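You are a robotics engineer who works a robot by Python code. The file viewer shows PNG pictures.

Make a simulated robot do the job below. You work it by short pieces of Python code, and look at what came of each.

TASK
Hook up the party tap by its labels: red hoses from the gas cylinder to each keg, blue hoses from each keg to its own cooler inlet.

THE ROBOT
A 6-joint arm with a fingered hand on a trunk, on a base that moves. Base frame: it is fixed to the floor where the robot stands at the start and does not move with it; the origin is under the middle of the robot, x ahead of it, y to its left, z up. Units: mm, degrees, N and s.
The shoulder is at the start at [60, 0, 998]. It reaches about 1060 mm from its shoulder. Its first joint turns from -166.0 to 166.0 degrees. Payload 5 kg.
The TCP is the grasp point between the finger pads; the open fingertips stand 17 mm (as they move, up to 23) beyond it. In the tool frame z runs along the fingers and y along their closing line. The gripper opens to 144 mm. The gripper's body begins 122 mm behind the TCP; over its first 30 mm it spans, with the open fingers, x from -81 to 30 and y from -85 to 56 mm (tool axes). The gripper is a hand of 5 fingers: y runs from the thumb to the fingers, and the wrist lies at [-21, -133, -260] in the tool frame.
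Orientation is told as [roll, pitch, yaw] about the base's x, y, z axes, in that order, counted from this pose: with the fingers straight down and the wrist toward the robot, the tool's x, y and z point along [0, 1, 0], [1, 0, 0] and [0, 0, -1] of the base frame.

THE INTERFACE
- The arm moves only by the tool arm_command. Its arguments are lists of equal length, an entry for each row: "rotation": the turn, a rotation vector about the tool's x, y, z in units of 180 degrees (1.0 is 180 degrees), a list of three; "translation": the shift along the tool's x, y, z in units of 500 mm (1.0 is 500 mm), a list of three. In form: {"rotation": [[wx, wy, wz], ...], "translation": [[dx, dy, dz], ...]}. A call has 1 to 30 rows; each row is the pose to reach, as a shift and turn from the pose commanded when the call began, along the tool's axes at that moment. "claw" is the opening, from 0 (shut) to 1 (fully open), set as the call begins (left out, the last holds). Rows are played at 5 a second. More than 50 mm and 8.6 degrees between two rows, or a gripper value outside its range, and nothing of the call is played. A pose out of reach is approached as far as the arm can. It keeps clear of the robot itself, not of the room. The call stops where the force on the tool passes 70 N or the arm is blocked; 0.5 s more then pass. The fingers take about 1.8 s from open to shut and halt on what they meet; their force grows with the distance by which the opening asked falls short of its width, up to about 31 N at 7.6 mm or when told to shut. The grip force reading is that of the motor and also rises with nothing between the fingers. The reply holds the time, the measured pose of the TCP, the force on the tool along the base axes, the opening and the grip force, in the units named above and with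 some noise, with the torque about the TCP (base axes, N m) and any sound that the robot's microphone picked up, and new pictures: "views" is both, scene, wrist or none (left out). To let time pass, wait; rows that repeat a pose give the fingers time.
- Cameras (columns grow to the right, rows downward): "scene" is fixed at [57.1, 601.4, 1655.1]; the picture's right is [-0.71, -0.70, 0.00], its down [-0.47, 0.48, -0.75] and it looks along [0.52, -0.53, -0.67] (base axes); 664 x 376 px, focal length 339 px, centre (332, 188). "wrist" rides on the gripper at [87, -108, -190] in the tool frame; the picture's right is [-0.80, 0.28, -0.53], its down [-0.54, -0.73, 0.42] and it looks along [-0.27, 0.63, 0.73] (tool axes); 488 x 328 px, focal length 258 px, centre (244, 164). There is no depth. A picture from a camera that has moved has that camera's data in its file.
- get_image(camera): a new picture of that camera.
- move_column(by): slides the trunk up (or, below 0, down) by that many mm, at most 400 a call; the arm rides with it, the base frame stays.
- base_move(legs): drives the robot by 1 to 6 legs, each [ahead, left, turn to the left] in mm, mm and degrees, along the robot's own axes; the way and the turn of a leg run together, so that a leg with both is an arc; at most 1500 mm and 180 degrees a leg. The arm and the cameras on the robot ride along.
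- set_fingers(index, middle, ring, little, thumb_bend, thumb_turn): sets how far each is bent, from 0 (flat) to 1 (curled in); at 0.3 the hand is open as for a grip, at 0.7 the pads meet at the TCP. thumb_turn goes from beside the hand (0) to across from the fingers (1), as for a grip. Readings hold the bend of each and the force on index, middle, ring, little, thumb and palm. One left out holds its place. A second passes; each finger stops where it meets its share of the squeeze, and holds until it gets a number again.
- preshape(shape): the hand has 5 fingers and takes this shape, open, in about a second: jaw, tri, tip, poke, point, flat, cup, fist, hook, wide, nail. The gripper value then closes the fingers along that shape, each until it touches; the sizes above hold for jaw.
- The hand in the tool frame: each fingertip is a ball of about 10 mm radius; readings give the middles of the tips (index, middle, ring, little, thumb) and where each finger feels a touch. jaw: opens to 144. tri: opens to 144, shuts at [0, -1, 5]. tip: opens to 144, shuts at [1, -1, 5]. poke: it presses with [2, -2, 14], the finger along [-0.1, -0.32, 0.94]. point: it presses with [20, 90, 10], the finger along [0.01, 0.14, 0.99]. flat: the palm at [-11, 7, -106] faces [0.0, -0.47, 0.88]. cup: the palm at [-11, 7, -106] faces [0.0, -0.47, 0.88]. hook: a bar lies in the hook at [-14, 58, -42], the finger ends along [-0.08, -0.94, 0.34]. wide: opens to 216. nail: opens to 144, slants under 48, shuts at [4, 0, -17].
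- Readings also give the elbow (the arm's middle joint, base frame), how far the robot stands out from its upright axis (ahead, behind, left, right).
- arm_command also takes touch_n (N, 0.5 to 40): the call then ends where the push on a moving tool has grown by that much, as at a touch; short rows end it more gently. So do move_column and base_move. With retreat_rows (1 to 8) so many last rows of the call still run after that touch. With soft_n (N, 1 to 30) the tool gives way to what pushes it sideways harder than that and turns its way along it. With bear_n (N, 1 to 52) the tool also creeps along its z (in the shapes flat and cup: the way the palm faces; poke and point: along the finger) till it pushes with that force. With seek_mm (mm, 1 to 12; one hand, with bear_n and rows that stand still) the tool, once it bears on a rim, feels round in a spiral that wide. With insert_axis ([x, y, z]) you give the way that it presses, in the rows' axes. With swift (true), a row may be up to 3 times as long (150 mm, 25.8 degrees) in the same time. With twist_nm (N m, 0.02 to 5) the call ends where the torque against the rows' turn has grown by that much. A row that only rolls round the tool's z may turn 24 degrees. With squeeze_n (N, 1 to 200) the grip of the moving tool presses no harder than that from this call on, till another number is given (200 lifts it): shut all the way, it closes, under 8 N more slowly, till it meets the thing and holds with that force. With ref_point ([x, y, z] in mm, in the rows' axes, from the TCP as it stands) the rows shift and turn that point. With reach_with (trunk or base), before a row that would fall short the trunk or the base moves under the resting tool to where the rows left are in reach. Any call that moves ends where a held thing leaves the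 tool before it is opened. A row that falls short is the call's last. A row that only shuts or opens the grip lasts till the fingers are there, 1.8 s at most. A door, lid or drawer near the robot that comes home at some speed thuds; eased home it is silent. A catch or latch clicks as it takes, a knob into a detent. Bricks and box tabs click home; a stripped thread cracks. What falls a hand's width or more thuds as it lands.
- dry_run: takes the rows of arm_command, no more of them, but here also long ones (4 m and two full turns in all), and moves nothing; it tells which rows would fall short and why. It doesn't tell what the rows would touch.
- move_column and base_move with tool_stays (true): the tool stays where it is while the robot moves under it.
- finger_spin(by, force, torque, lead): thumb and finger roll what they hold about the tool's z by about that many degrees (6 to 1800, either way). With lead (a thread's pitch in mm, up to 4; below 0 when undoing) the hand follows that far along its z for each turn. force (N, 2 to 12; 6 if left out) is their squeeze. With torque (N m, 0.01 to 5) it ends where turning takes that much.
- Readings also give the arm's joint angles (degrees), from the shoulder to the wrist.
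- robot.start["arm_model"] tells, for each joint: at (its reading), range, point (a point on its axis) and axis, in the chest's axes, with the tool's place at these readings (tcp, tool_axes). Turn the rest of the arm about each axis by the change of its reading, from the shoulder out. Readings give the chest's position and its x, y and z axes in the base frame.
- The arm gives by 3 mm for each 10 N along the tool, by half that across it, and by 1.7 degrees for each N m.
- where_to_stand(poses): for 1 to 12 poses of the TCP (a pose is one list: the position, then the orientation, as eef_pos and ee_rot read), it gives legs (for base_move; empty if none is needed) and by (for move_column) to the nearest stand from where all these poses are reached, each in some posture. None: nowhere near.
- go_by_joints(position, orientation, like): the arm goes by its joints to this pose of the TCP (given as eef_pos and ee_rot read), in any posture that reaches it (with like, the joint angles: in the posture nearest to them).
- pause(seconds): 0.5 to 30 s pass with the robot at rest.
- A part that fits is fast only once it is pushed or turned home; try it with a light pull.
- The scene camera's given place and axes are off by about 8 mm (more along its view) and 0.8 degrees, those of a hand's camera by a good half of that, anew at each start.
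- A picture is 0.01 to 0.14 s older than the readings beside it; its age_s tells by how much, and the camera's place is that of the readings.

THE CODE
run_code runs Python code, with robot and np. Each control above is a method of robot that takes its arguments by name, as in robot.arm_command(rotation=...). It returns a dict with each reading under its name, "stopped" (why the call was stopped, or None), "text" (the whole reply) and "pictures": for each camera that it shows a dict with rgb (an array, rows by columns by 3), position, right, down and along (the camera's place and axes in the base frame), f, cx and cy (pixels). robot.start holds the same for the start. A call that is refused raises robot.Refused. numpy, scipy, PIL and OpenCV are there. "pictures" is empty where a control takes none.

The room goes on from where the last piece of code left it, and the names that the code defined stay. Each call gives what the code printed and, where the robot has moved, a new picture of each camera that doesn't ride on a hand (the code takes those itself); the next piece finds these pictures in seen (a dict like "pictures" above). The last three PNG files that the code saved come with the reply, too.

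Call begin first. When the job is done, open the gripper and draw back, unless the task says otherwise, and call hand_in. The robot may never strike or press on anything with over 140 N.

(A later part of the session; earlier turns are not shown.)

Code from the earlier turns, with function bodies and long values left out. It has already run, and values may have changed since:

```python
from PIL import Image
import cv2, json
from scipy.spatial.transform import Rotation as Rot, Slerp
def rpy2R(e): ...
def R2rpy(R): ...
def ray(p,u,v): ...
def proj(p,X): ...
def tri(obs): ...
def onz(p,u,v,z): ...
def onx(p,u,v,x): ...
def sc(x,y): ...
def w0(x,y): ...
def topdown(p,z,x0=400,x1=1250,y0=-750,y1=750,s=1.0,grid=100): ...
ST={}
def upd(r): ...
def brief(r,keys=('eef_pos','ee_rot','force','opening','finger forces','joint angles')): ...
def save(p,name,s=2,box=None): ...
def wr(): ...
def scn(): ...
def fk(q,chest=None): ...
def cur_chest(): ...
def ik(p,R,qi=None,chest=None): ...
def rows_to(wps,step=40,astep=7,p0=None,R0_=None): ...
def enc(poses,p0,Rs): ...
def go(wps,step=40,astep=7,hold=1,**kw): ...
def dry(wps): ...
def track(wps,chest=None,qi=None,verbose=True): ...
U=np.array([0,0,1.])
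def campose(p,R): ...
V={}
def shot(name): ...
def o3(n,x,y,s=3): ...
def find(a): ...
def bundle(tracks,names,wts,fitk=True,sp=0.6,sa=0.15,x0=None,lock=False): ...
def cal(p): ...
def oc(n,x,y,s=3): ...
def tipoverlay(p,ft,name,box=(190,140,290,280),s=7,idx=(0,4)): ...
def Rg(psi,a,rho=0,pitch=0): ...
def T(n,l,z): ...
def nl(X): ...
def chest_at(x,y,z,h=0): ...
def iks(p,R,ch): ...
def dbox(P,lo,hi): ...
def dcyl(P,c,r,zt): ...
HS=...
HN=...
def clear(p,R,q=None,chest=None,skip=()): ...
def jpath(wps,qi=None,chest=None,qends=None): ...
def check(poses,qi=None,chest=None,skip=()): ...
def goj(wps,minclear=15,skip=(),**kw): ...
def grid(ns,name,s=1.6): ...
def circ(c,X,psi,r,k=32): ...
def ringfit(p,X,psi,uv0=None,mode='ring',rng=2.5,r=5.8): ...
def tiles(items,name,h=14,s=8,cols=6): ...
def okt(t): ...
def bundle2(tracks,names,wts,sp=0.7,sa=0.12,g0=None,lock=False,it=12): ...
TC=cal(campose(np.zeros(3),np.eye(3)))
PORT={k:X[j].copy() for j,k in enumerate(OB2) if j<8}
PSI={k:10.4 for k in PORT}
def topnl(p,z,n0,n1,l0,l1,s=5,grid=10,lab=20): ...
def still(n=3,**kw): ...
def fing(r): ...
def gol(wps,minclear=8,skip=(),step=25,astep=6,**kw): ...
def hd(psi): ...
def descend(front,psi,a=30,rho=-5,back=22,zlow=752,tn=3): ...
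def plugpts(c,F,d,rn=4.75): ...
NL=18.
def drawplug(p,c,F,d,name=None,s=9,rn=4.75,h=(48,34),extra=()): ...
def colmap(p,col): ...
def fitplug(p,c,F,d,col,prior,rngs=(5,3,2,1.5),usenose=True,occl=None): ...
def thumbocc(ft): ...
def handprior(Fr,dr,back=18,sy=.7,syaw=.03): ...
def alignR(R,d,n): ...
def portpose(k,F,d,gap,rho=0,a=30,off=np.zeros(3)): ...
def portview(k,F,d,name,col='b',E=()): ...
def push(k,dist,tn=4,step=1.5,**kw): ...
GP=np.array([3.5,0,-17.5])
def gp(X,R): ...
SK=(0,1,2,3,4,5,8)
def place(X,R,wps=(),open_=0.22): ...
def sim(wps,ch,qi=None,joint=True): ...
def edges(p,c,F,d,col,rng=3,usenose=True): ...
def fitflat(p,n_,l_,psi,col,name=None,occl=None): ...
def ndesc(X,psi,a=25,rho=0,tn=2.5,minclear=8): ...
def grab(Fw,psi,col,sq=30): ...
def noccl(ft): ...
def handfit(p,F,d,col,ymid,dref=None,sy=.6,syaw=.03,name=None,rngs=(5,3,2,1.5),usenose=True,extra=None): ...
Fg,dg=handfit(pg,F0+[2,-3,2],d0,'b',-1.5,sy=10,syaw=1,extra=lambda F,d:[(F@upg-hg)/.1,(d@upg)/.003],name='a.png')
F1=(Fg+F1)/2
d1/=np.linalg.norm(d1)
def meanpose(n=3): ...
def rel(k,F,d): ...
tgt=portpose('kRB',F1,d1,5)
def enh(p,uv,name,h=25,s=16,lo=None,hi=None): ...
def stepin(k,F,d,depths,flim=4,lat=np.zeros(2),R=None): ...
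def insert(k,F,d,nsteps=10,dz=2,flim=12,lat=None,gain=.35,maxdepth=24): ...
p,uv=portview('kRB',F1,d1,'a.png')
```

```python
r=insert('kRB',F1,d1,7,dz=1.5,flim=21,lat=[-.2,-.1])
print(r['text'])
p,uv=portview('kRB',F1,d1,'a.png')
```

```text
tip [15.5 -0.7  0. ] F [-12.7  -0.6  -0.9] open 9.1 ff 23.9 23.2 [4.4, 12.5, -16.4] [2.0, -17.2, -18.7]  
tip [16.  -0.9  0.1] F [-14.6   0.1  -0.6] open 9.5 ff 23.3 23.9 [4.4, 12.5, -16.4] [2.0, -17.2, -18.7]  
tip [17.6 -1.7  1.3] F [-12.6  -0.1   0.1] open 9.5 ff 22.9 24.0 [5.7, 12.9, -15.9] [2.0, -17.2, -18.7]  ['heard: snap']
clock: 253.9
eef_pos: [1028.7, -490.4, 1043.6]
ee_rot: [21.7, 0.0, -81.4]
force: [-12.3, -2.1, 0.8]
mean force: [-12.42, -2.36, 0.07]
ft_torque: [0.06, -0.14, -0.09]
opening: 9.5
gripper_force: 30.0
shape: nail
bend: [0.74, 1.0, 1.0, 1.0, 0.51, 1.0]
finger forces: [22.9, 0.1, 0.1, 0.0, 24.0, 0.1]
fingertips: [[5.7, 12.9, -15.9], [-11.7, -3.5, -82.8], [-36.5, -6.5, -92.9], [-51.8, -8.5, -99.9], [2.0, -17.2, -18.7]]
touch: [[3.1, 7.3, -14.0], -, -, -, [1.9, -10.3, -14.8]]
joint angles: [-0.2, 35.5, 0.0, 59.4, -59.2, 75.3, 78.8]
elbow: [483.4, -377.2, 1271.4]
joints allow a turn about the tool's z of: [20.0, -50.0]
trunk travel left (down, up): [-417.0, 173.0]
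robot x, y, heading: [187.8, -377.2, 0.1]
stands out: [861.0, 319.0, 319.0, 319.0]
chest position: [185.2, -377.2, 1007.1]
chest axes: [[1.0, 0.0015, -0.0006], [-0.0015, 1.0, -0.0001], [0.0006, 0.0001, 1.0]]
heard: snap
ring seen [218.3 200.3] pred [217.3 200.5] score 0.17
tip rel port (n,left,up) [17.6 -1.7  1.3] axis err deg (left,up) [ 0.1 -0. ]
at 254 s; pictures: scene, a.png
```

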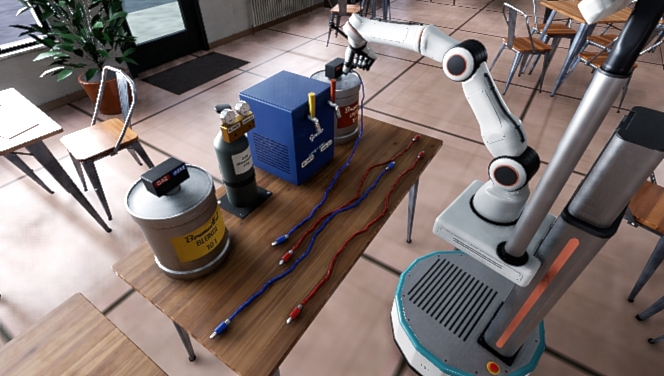

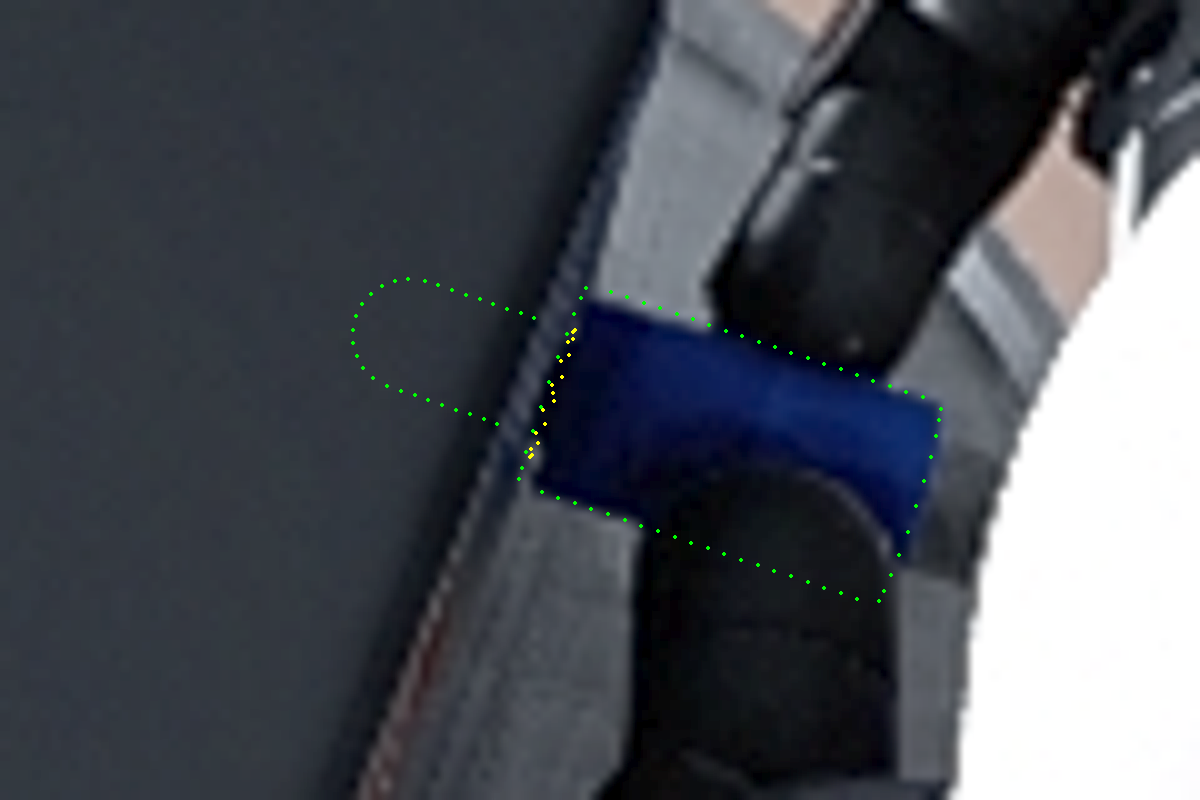

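```python
def axial(k,F,d,dz):
    n=hd(PSI[k]);s=np.cross(U,n);v=ST['R'].T@(dz*n);m=max(1,int(np.ceil(abs(dz))))
    r=upd(robot.arm_command(rotation=[[0,0,0]]*(m+3),translation=[(v*min(i+1,m)/m/500).tolist() for i in range(m+3)]))
    f=np.array(r.get('mean force',r['force']));print('  dz',dz,'tip',rel(k,F,d),'F',np.array([f@n,f@s,f[2]]),r.get('heard',''),r['stopped'] or '')
    return f@n
def pulltest(k,F,d):
    f=axial(k,F,d,1)
    for i in range(9):
        f=axial(k,F,d,-2 if f<-3 else -1.2)
        if f>6: break
    ok=f>6
    if ok:
        for i in range(3):
            f=axial(k,F,d,float(np.clip(f/3.5,-1,2.5)))
            if abs(f)<1.5: break
    print('holds a pull:',ok);return ok
ok=pulltest('kRB',F1,d1)
```

```text
dz 1 tip [17.7 -1.7  1.2] F [-12.8  -0.2   0.6]  
  dz -2 tip [17.5 -1.8  1.2] F [-9.6 -1.  -0.1]  
  dz -2 tip [17.1 -1.8 -1.3] F [-3.7 -1.8 -0.1]  
  dz -2 tip [15.2 -0.7 -1.4] F [ 3.8 -1.8  0.7]  
  dz -1.2 tip [15.  -0.3 -1.4] F [ 5.7 -2.6  0.3]  
  dz -1.2 tip [15.1 -0.6  0.2] F [ 8.8 -2.5 -0.2]  
  dz 2.5 tip [13.7 -0.3 -2.8] F [-1.4  0.4 -1.2]  
holds a pull: True
at 262 s; pictures: scene
```

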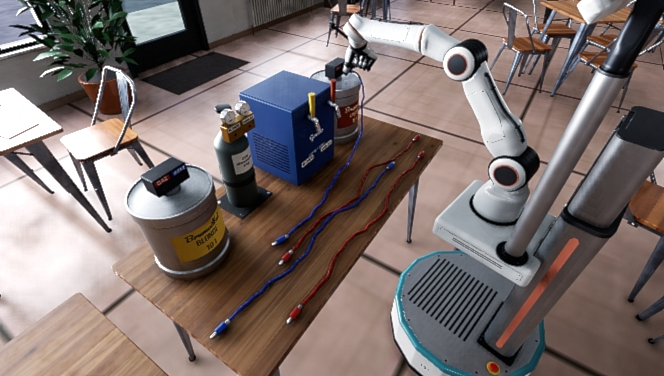

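```python
def release(k,open_=0.22,up=None,back=35,lift=45):
    n=hd(PSI[k]);r=still(5,claw=open_);fing(r)
    up=U if up is None else up
    r=gol([(ST['p']+up*22-n*3,ST['R']),(ST['p']+up*lift-n*back,ST['R'])],skip=SK,step=6,touch_n=6,minclear=0);brief(r)
    return r
r=release('kRB')
r=goj([gp(T(800,-690,1110),Rg(60,20,10))]);shot('v1');save(V['v1'],'a.png',3)
topnl(scn(),749.5,450,950,-880,480,s=1.1,grid=100,lab=100).save('b.png')
```

```text
tips [3.0, 25.4, -16.5] [3.0, -26.9, -17.3] touch None F [0.1, 0.1, 0.0, 0.0, 0.1, 0.0] open 31.8 sound None
rows 7 end q [  0.3  27.6   0.   65.4 -59.   76.8  76. ] err 0.0 jump 2 minq6 76 clear (50, 'cplR', 'thenar', 0)
stopped: None | eef_pos=[992.2, -496.6, 1084.6] ee_rot=[21.3, -0.2, -81.2] force=[-0.2, 1.1, -0.6] opening=31.8 finger forces=[0.0, 0.0, 0.0, 0.0, 0.1, 0.1] joint angles=[0.3, 27.8, 0.0, 65.0, -59.0, 76.9, 76.0]
rows 11 end q [20.4  7.1  0.  95.5  9.7 33.  -5.6] err 0.0 jump 9 minq6 33 clear (49, 'kegR', 'idx', 0)
at 270 s; pictures: scene, a.png, b.png
```

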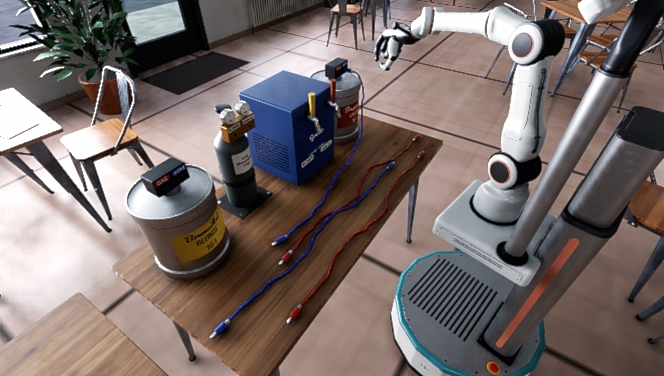

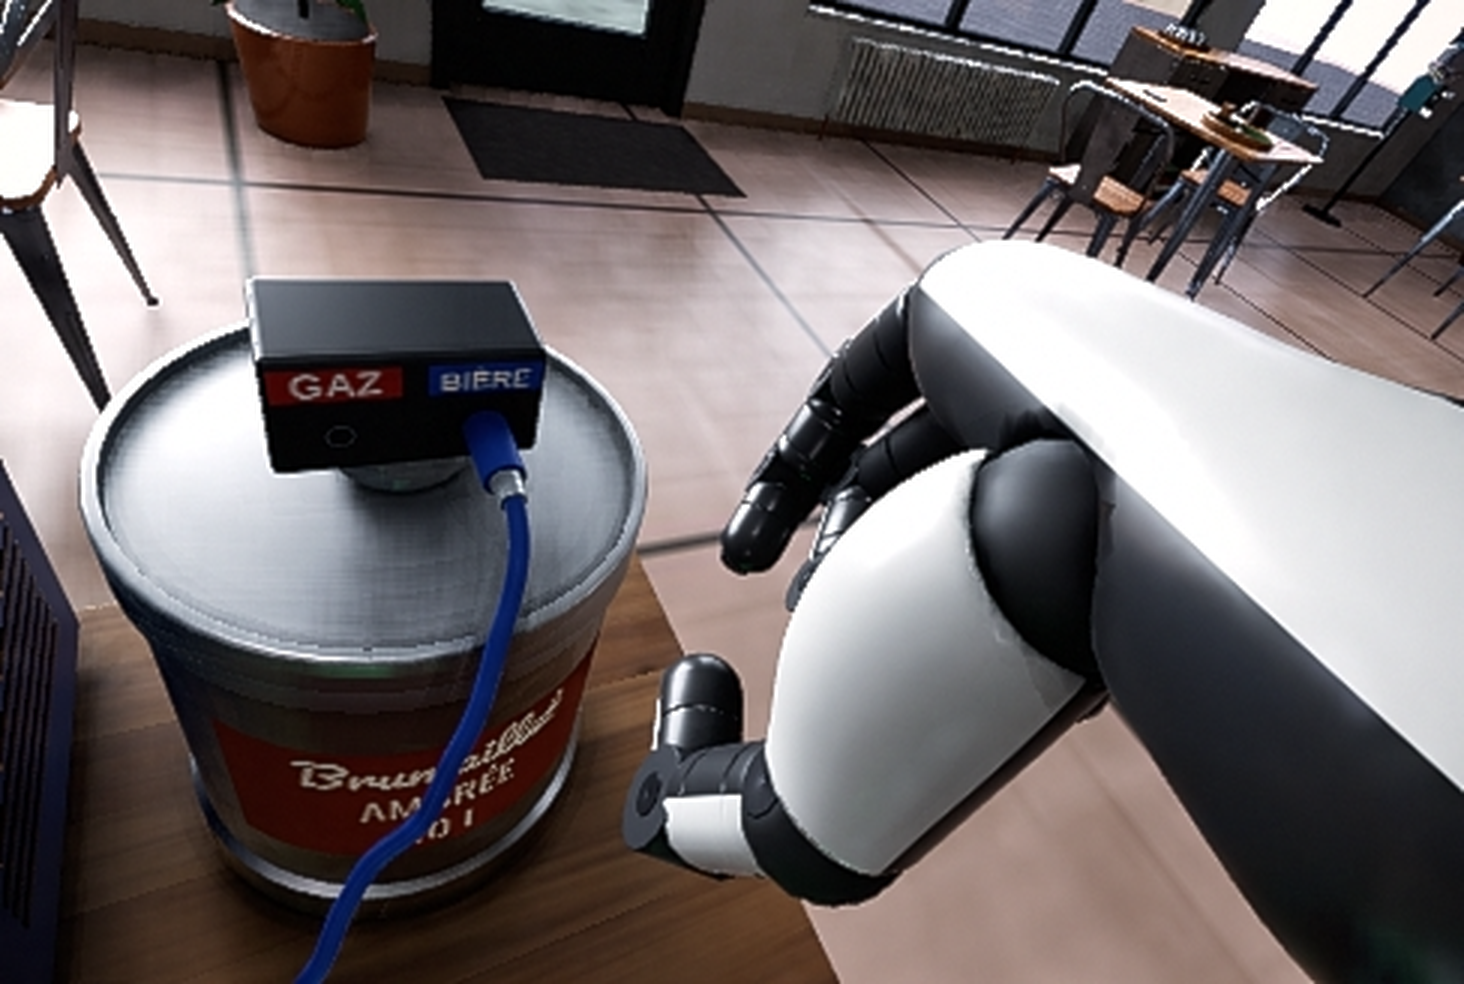

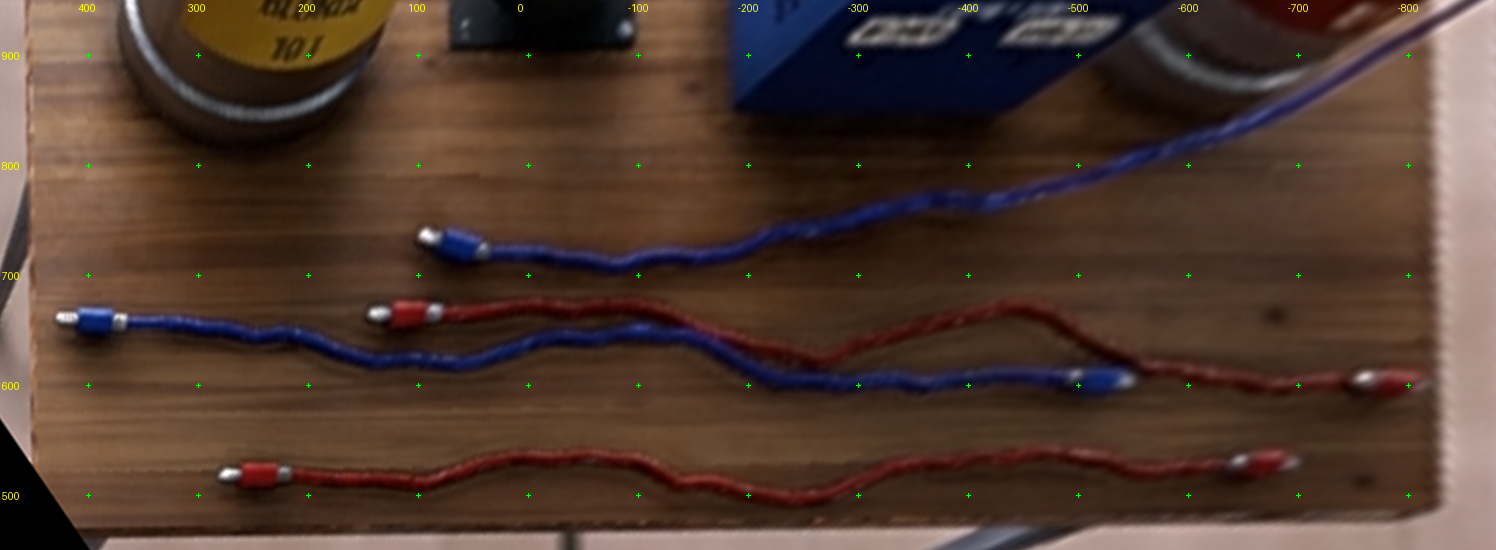

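```python
HS[HN.index('cam')]=(80,-112,-194,20)
for bx,by,bz in [(110,0,850),(110,0,950),(60,0,850),(60,100,850),(110,100,850)]:
    ch=chest_at(bx,by,bz);print(bx,by,bz)
    try:
        q=sim([gp(T(730,60,800),Rg(88,28)),gp(T(730,60,752),Rg(88,28)),gp(T(730,40,830),Rg(80,28)),gp(T(740,-200,830),Rg(40,28)),gp(T(780,-386,815),Rg(10,28,28)),gp(T(841,-386,810),Rg(10,28,28))],ch,joint=False)
    except Exception as e: print(e)
```

```text
110 0 850
rows 28 end q [   5.    28.9    0.    98.  -110.9   55.7  133.6] err 0.0 jump 17 minq6 17 clear (13, 'cooler', 'cam', 27)
110 0 950
rows 28 end q [  5.   38.5   0.   99.   90.2 -58.1  -2.1] err 4.3 jump 85 minq6 -59 clear (13, 'cooler', 'cam', 27)
60 0 850
rows 28 end q [   4.6   36.     0.    86.5 -106.7   55.7  127.6] err 0.0 jump 16 minq6 18 clear (13, 'cooler', 'cam', 27)
60 100 850
rows 28 end q [  13.8   38.4    0.    82.5 -107.7   46.3  128.8] err 0.0 jump 22 minq6 15 clear (13, 'cooler', 'cam', 27)
110 100 850
rows 28 end q [  15.    31.3    0.    94.1 -113.9   46.   136.2] err 0.0 jump 27 minq6 13 clear (13, 'cooler', 'cam', 27)
at 270 s; pictures: none, as the robot has not moved
```

```python
def base_to(x,y,z=None):
    c=ST['r']['chest position']
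    r=upd(robot.base_move(legs=[[x-c[0],y-c[1],0]]));print(r['stopped'],r['chest position'])
    if z is not None and abs(z-r['chest position'][2])>15:
        r=upd(robot.move_column(by=z-r['chest position'][2]));print(r['stopped'],r['chest position'],nl(ST['p']))
    return r
r=goj([(T(600,-450,1120),Rg(85,15))]);brief(r)
base_to(90,0,830)
r=goj([gp(T(700,15,815),Rg(90,25))]);brief(r);shot('h1')
save(V['h1'],'a.png',2.5);topnl(cal(V['h1']),749.5,640,800,-20,160,s=6).save('b.png')
```

```text
rows 10 end q [  7.6 -27.2   0.  119.2   1.   60.5 -20. ] err 0.0 jump 4 minq6 35 clear (91, 'kegR', 'idx', 0)
stopped: None | eef_pos=[667.5, -339.1, 1119.8] ee_rot=[14.9, -0.3, -4.8] force=[0.9, 0.7, -0.8] opening=32.0 finger forces=[0.0, 0.0, 0.0, 0.0, 0.0, 0.0] joint angles=[7.7, -27.2, 0.0, 119.2, 1.4, 60.3, -20.3]
None [88.8, 0.8, 1007.8]
None [87.8, 1.0, 903.8] [ 570.8  -61.  1014.5]
rows 8 end q [ -1.4   4.    0.  125.3  55.5  24.9 -49.5] err 0.0 jump 8 minq6 25 clear (44, 'table', 'idx', 7)
stopped: None | eef_pos=[685.6, 140.2, 796.8] ee_rot=[25.1, 0.0, -0.1] force=[-0.2, 0.6, 0.0] opening=32.0 finger forces=[0.0, 0.1, 0.0, 0.1, 0.1, 0.0] joint angles=[-1.4, 3.7, 0.0, 125.7, 55.9, 24.8, -49.8]
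at 279 s; pictures: scene, a.png, b.png
```

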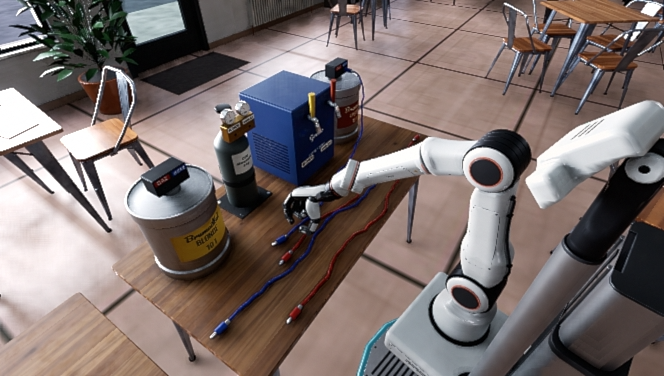

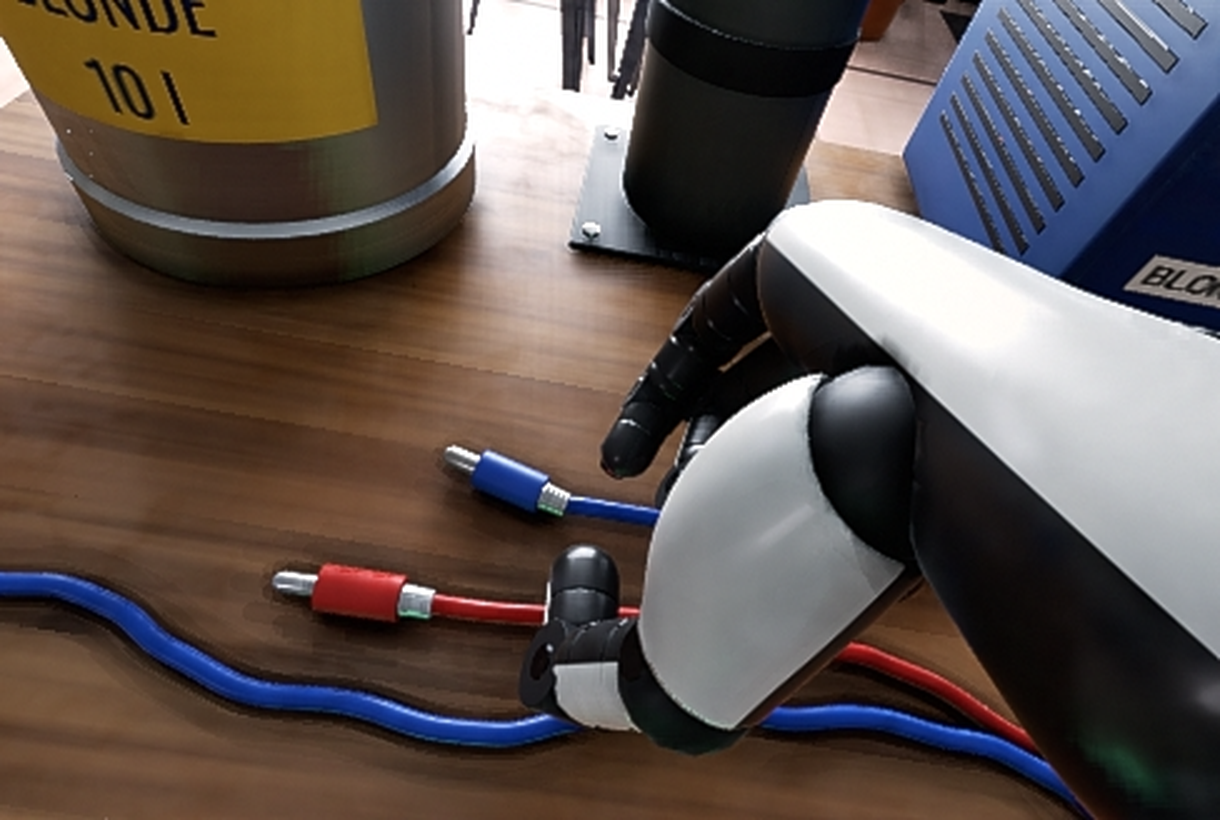

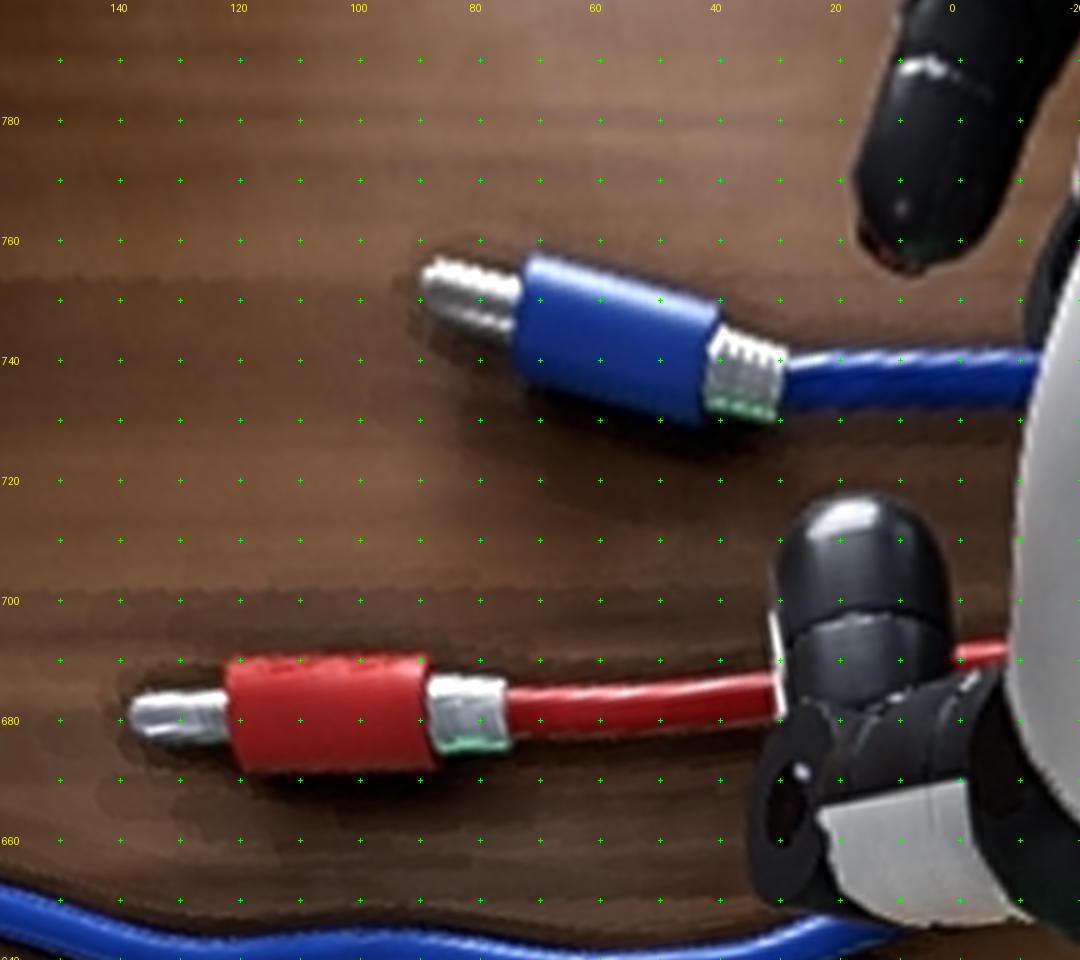

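```python
r=upd(robot.move_column(by=-70,tool_stays=True));print(r['text'])
Fw,psw=fitflat(V['h1'],748,72,84,'b','a.png')
r=goj([gp(T(735,10,800),Rg(50,28,-10))]);shot('h2')
c2=cal(V['h2']);F2,d2,E=fitplug(V['h2'],c2,Fw,hd(psw),'b',lambda F,d:[(F[2]-749.5)/.05,d[2]/.002],rngs=(4,2.5,1.5))
print(nl(F2),np.degrees(np.arctan2(d2[1],d2[0])));drawplug(V['h2'],c2,F2,d2,'b.png',extra=E,s=7)
```

```text
clock: 280.7
eef_pos: [685.9, 140.5, 797.9]
ee_rot: [25.1, -0.1, -0.1]
force: [0.0, 0.1, -0.9]
ft_torque: [0.02, -0.02, 0.02]
opening: 32.0
gripper_force: 0.0
shape: nail
bend: [0.71, 0.93, 0.95, 0.96, 0.48, 1.0]
finger forces: [0.0, 0.0, 0.0, 0.0, 0.1, 0.0]
fingertips: [[3.0, 25.4, -16.5], [-11.6, -5.6, -66.5], [-35.4, -10.8, -79.8], [-50.6, -11.9, -87.4], [3.0, -26.9, -17.3]]
joint angles: [-1.5, -2.3, 0.0, 121.0, 35.4, 32.3, -31.3]
elbow: [174.9, 0.2, 1186.9]
trunk travel left (down, up): [-242.0, 348.0]
robot x, y, heading: [86.4, 1.7, -0.0]
stands out: [683.0, 319.0, 319.0, 319.0]
chest position: [88.2, 2.2, 832.8]
chest axes: [[1.0, 0.0001, -0.0007], [-0.0001, 1.0, -0.0005], [0.0007, 0.0005, 1.0]]
front [747.4  71.6 749.5] psi 83.5 89
rows 13 end q [-12.6   0.9   0.  117.9 -26.9  30.5  71.1] err 0.0 jump 9 minq6 30 clear (26, 'table', 'idx', 12)
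[747.   72.6 749.5] 84.01433550601381
at 284 s; pictures: scene, a.png, b.png
```

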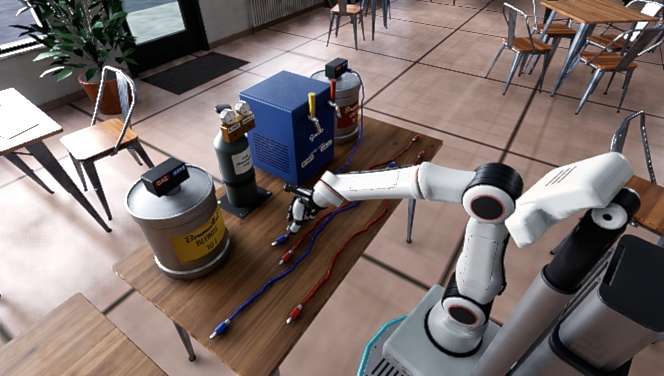

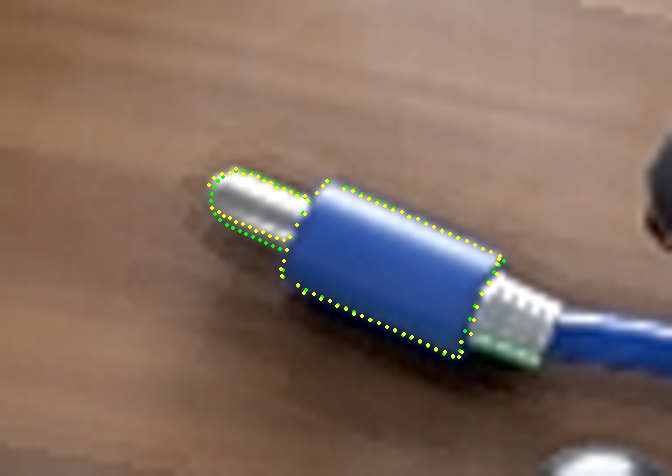

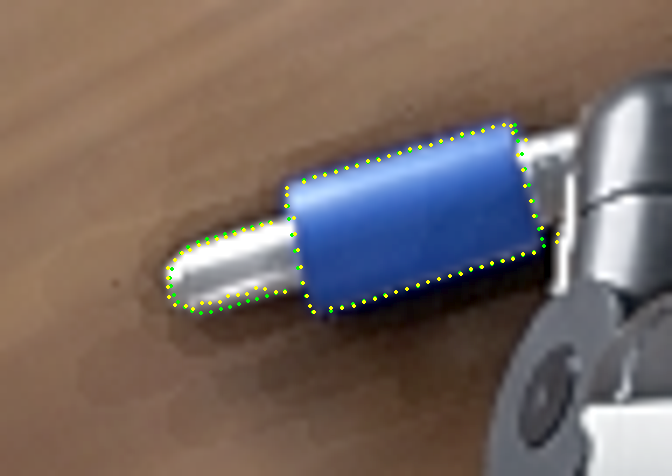

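```python
def pick(Fw,psi,col,a=25,rho=0,back=19,minclear=8):
    r=ndesc(Fw-back*hd(psi),psi,a=a,rho=rho,minclear=minclear)
    z=(ST['p']+ST['R']@GP)[2]
    assert z<755.5,'stopped high'
    return close_lift(Fw,psi,col)
def close_lift(Fw,psi,col):
    F0,d0=grab(Fw,psi,col);r=ST['r']
    assert min(r['finger forces'][0],r['finger forces'][4])>8
    pg=V['gr'];upg=pg['tR'].T@U;hg=749.5-pg['tp'][2]
    ym=.5*(r['fingertips'][0][1]+r['fingertips'][4][1])+.4
    Fi=F0.copy();Fi[1]=ym
    Fg,dg=handfit(pg,Fi,d0,col,ym,sy=1,syaw=.2,extra=lambda F,d:[(F@upg-hg)/.8,(d@upg)/.01],name='a.png')
    r=gol([(ST['p']+U*25,ST['R'])],skip=SK,step=6,minclear=0);fing(r)
    return Fg,dg
Fg,dg=pick((Fw+F2)/2,83.7,'b',a=28)
```

```text
rows 9 end q [ -7.8   5.    0.  119.7  43.3  19.6 -23.1] err 0.0 jump 14 minq6 18 clear (63, 'table', 'litMCP', 8)
rows 4 end q [ -7.8   7.9   0.  121.4  57.5  16.5 -36.3] err 0.0 jump 4 minq6 17 clear (31, 'table', 'litMCP', 3)
tips [3.0, 25.4, -16.5] [3.0, -26.9, -17.3] touch None F [0.1, 0.1, 0.0, 0.1, 0.0, 0.0] open 32.0 sound None
at [741.4  52.3 754.5] want [741.9  53.9 746. ] stopped in row 12: the force on the tool changed by as much as was asked; the commanded pose now lies on the row's line, as far along as the tool got
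tips [5.3, 11.0, -16.8] [3.3, -18.5, -17.9] touch [[5.0, 5.1, -14.9], None, None, None, [4.3, -12.4, -13.7]] F [26.1, 0.0, 0.0, 0.1, 24.4, 0.0] open 8.4 sound None
expected [19.2 -0.  -3.3] [88.  -0.  47.4]
F [17.6 -4.3 -4. ] d [ 87.7 -11.5  46.7] tilt 28.1 yaw -6.6 at grip [  0.9  -2.1 -12.9] tip [33.4 -6.3  4.4] 58
rows 3 end q [ -7.5   5.    0.  119.6  43.5  20.3 -23.6] err 0.0 jump 4 minq6 19 clear (47, 'table', 'litMCP', 0)
tips [5.3, 11.0, -16.8] [3.3, -18.5, -17.9] touch [[4.2, 5.0, -14.8], None, None, None, [4.1, -11.9, -13.6]] F [26.7, 0.0, 0.0, 0.0, 24.7, 0.0] open 8.4 sound None
at 294 s; pictures: scene, a.png
```

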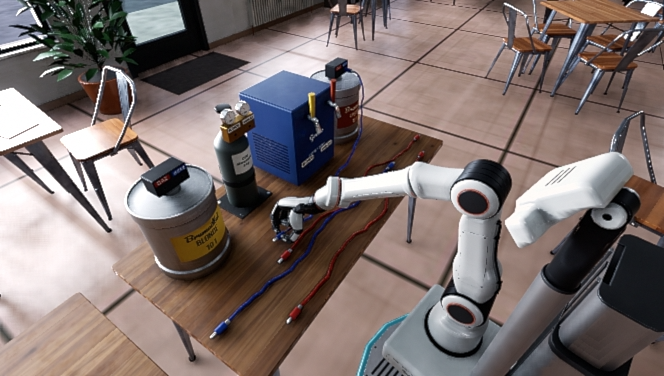

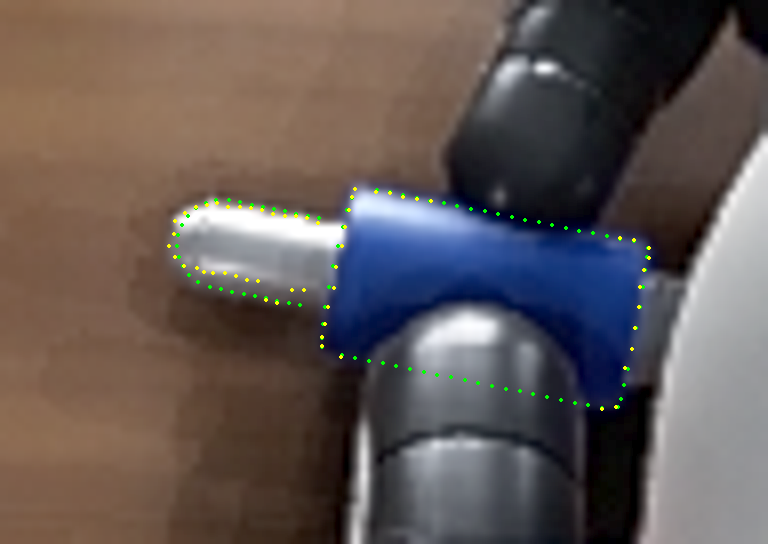

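```python
place(T(778,25,0),Rg(80,26),[gp(T(778,25,775),Rg(80,26))])
r=gol([gp(T(765,-5,800),Rg(80,27))],skip=SK,hold=3);shot('h1')
topnl(cal(V['h1']),749.5,700,840,-40,120,s=6).save('b.png')
```

```text
rows 5 end q [ -6.6  10.8   0.  114.3  35.5  17.2 -13.9] err 0.0 jump 4 minq6 17 clear (50, 'table', 'litMCP', 4)
rows 2 end q [ -6.6  12.    0.  115.   41.   15.5 -18.8] err 0.0 jump 3 minq6 16 clear (36, 'table', 'litMCP', 1)
down at [776.7  24.1 753. ]
tips [2.5, 27.0, -15.9] [2.9, -27.1, -18.4] touch None F [0.1, 0.1, 0.0, 0.0, 0.0, 0.0] open 32.5 sound None
rows 4 end q [ -6.4   8.    0.  112.1  25.   22.1  -5.6] err 0.0 jump 4 minq6 18 clear (53, 'table', 'litMCP', 0)
rows 2 end q [ -2.3   6.5   0.  114.1  33.7  24.1 -17.3] err 0.0 jump 7 minq6 23 clear (87, 'table', 'litMCP', 0)
at 301 s; pictures: scene, b.png
```

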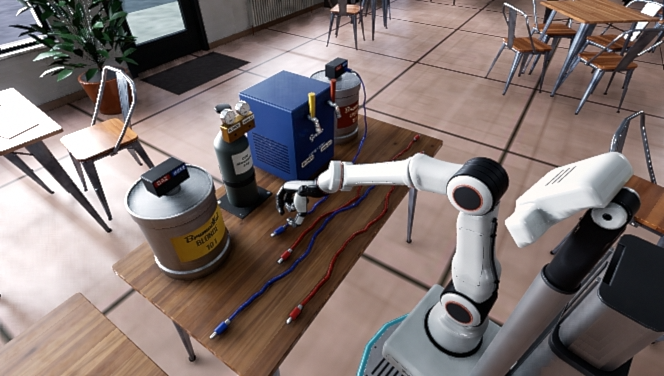

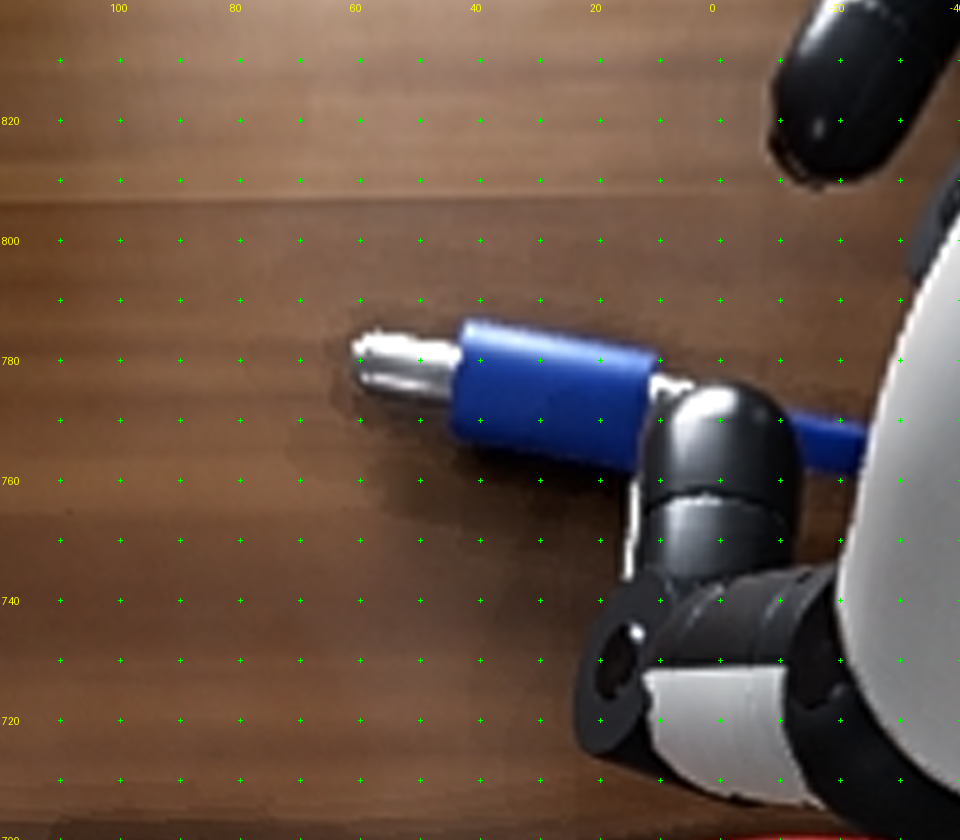

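```python
Fw,psw=fitflat(V['h1'],777,43,90,'b',None)
r=ndesc(Fw-19*hd(psw),psw-2,a=25)
r=go([(ST['p']-U*1.2,ST['R'])],step=1,hold=3);fing(r);print(r['mean force'],nl(ST['p']+ST['R']@GP))
r=still(9,claw=0,squeeze_n=8);fing(r);print(r['mean force'],nl(ST['p']+ST['R']@GP),r['gripper_force'])
r=still(6,claw=0,squeeze_n=30);fing(r);print(r['mean force'],r['gripper_force'])
shot('gr')
F0=ST['R'].T@(Fw-ST['p']);d0=ST['R'].T@hd(psw);print(F0,d0*100)
drawplug(V['gr'],TC,F0,d0,'a.png',s=8)
```

```text
front [777.1  43.2 749.5] psi 88.3 90
rows 4 end q [ -4.8  10.3   0.  112.   36.6  24.5 -24.6] err 0.0 jump 2 minq6 24 clear (68, 'table', 'litMCP', 3)
rows 4 end q [ -4.8  12.9   0.  113.8  46.4  21.1 -33.1] err 0.0 jump 3 minq6 21 clear (36, 'table', 'litMCP', 3)
tips [2.5, 25.9, -16.1] [2.9, -27.1, -18.4] touch [[-3.2, 19.0, -7.1], None, None, None, None] F [0.9, 0.0, 0.1, 0.0, 0.0, 0.1] open 32.5 sound None
at [772.   23.2 751.8] want [773.2  24.6 746. ] stopped in row 13: the force on the tool changed by as much as was asked; the commanded pose now lies on the row's line, as far along as the tool got
tips [2.5, 25.9, -16.1] [2.9, -27.1, -18.4] touch [[-3.7, 18.8, -7.1], None, None, None, None] F [2.5, 0.0, 0.0, 0.1, 0.1, 0.1] open 31.4 sound None
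[0.42, 0.0, 2.65] [771.9  23.5 752.2]
tips [3.8, 15.5, -16.1] [3.4, -19.4, -18.5] touch [[2.8, 6.9, -15.3], None, None, None, [1.9, -10.4, -14.9]] F [3.6, 0.0, 0.1, 0.1, 4.3, 0.0] open 11.5 sound None
[-0.01, -0.21, 2.01] [771.6  23.  751.4] 4.0
tips [4.8, 13.9, -16.0] [2.3, -18.6, -17.6] touch [[3.8, 8.0, -16.0], None, None, None, [4.0, -9.9, -16.3]] F [11.5, 0.0, 0.0, 0.0, 12.4, 0.0] open 11.0 sound None
[-0.51, -0.13, 1.05] 13.6
[20.9 -0.1 -8.2] [90.5 -3.7 42.4]
at 311 s; pictures: scene, a.png
```

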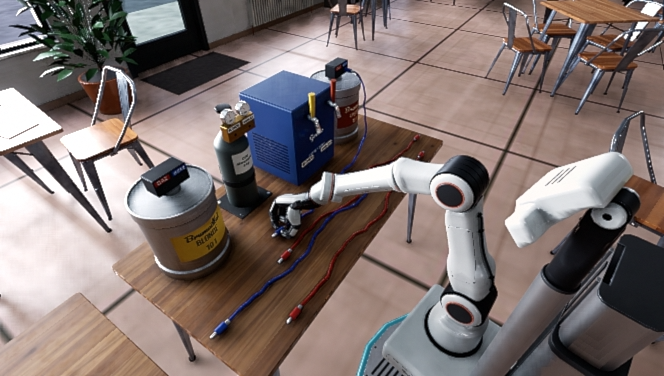

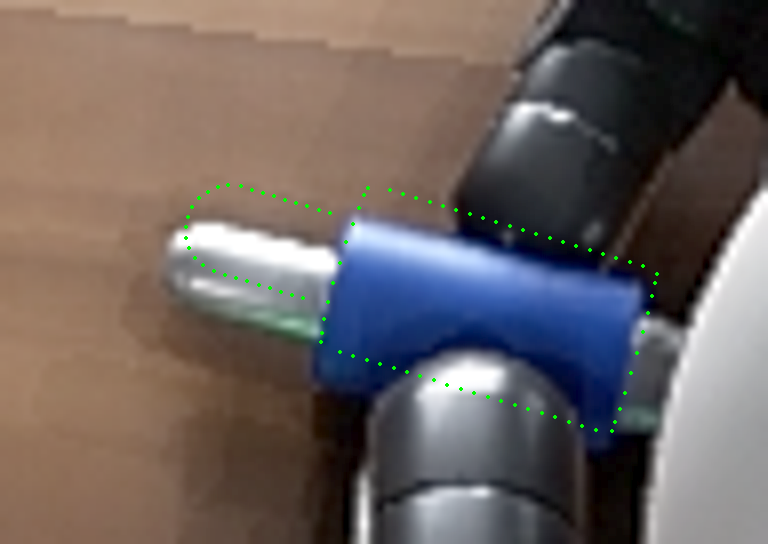

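```python
r=still(6,claw=0,squeeze_n=60);fing(r);print(r['mean force'],r['gripper_force'])
r=still(8);fing(r);print(r['mean force'],r['gripper_force'])
shot('gr');drawplug(V['gr'],TC,F0,d0,'a.png',s=8)
```

```text
tips [4.8, 13.9, -16.0] [2.3, -18.6, -17.6] touch [[4.3, 7.2, -14.9], None, None, None, [3.9, -10.3, -17.1]] F [11.5, 0.1, 0.0, 0.1, 12.4, 0.0] open 11.0 sound None
[-0.48, -0.14, 0.67] 13.3
tips [4.8, 13.9, -16.0] [2.3, -18.6, -17.6] touch [[3.9, 7.4, -15.5], None, None, None, [3.8, -10.0, -17.0]] F [11.5, 0.0, 0.0, 0.0, 12.4, 0.1] open 11.0 sound None
[-0.4, -0.08, 0.52] 13.8
at 314 s; pictures: scene, a.png
```

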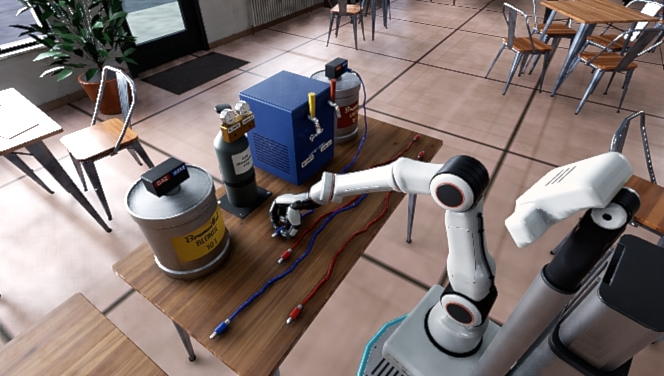

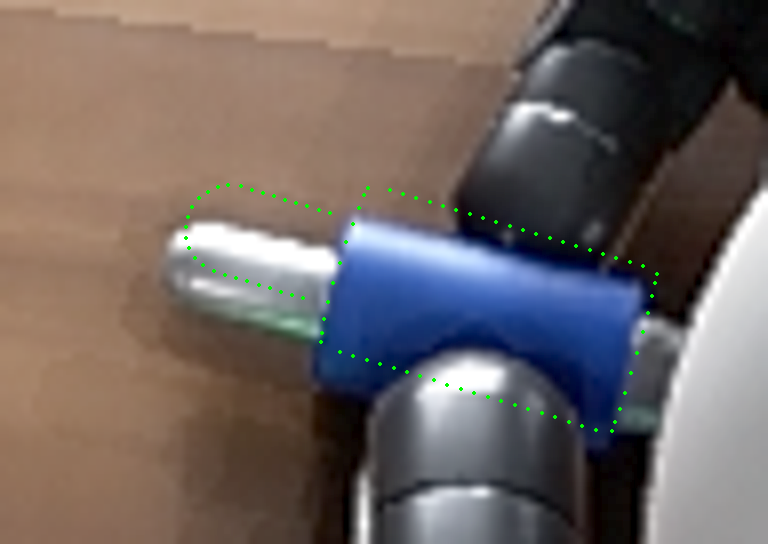

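```python
r=still(3,claw=0.17);fing(r);print(r['mean force'])
r=still(8,claw=0,squeeze_n=30);fing(r);print(r['mean force'],r['gripper_force'],nl(ST['p']+ST['R']@GP))
shot('gr');drawplug(V['gr'],TC,F0,d0,'a.png',s=8)
```

```text
tips [5.2, 16.7, -19.5] [4.5, -14.6, -20.8] touch [[3.2, 9.7, -19.4], None, None, None, [5.6, -6.9, -16.5]] F [10.8, 0.0, 0.1, 0.1, 10.9, 0.0] open 24.4 sound None
[-0.08, 0.15, 1.19]
tips [4.0, 17.3, -17.2] [3.9, -14.6, -19.6] touch [[2.1, 9.2, -16.8], None, None, None, [5.8, -6.9, -14.4]] F [24.3, 0.0, 0.0, 0.1, 24.6, 0.0] open 13.0 sound None
[-0.15, -0.15, 1.86] 29.4 [773.1  24.7 752.8]
at 317 s; pictures: scene, a.png
```

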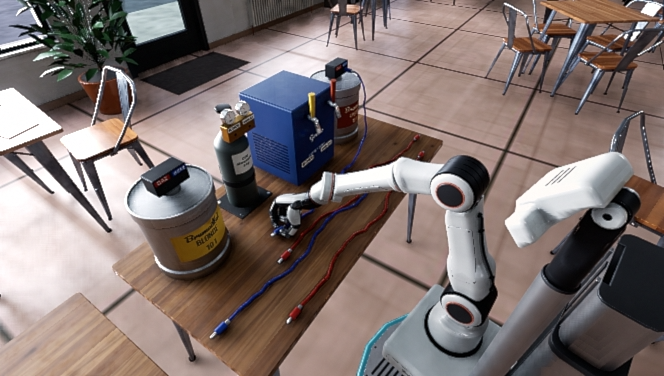

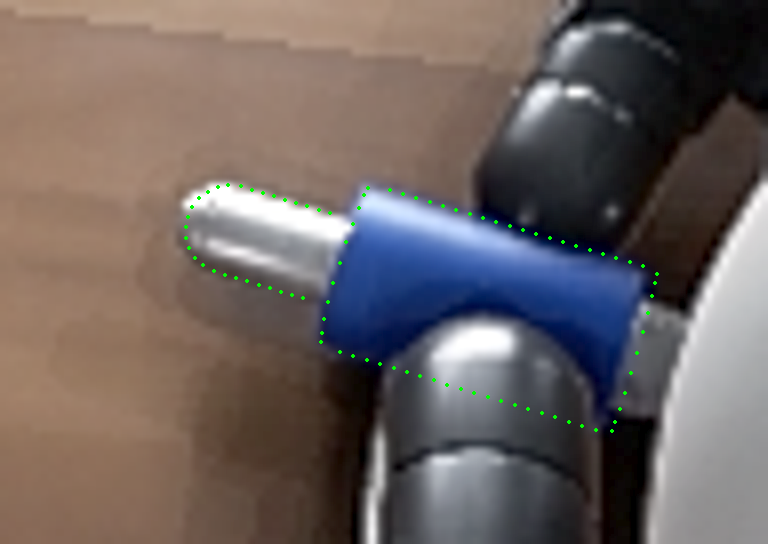

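```python
def fit_after_close(F0,d0,col):
    r=ST['r'];pg=V['gr'];upg=pg['tR'].T@U;hg=749.5-pg['tp'][2]
    ym=.5*(r['touch'][0][1]+r['touch'][4][1]);ym=.5*ym+.5*(.5*(r['fingertips'][0][1]+r['fingertips'][4][1])+.3)
    Fi=F0.copy();Fi[1]=ym
    return (*handfit(pg,Fi,d0,col,ym,sy=.7,syaw=.1,extra=lambda F,d:[((F-19*d)@upg-hg-.5)/1.2,(d@upg)/.03],name='a.png'),)
Fg,dg=fit_after_close(F0,d0,'b')
r=gol([(ST['p']+U*30,ST['R'])],skip=SK,step=6,minclear=0);fing(r)
wps=[gp(T(750,-20,830),Rg(80,25)),gp(T(730,-200,835),Rg(45,25,10)),gp(T(750,-340,825),Rg(15,25,30)),gp(T(775,-386,815),Rg(8,25,45))]
r=gol(wps,skip=SK,step=18,astep=4,hold=3);brief(r);fing(r);shot('i1')
F1,d1=handfit(V['i1'],Fg,dg,'b',(Fg-19*dg)[1],name='b.png');save(V['i1'],'c.png',2.5)
```

```text
F [20.1  2.2 -4.4] d [90.6  0.3 42.4] tilt 25.1 yaw 0.2 at grip [  2.9   2.1 -12.4] tip [36.4  2.2  3.3] 56
rows 3 end q [ -4.8  10.    0.  111.7  35.3  25.1 -23.3] err 0.0 jump 3 minq6 23 clear (53, 'table', 'litMCP', 0)
tips [5.1, 16.4, -15.0] [4.4, -15.2, -18.1] touch [[3.6, 10.7, -13.3], None, None, None, [5.4, -6.6, -14.7]] F [9.5, 0.1, 0.0, 0.1, 10.4, 0.1] open 11.6 sound None
rows 29 end q [   2.8   28.4    0.   105.6 -130.2   76.5  132.9] err 0.0 jump 16 minq6 14 clear (61, 'table', 'thenar', 28)
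stopped: None | eef_pos=[835.0, -256.0, 802.4] ee_rot=[24.9, -44.7, -81.8] force=[1.2, -0.5, 0.2] opening=10.3 finger forces=[11.0, 0.1, 0.0, 0.1, 10.7, 0.1] joint angles=[2.6, 27.9, 0.0, 106.0, -129.9, 76.4, 132.7]
tips [3.7, 15.8, -16.5] [4.8, -14.1, -17.8] touch [[5.6, 8.3, -12.0], None, None, None, [2.6, -6.3, -13.8]] F [11.0, 0.1, 0.0, 0.1, 10.7, 0.1] open 10.3 sound None
F [22.3  4.7 -3.4] d [96.5  9.7 24.5] tilt 14.2 yaw 5.6 at grip [ 4.   2.8 -8. ] tip [39.6  6.4  1. ] 51
at 326 s; pictures: scene, a.png, b.png, c.png
```

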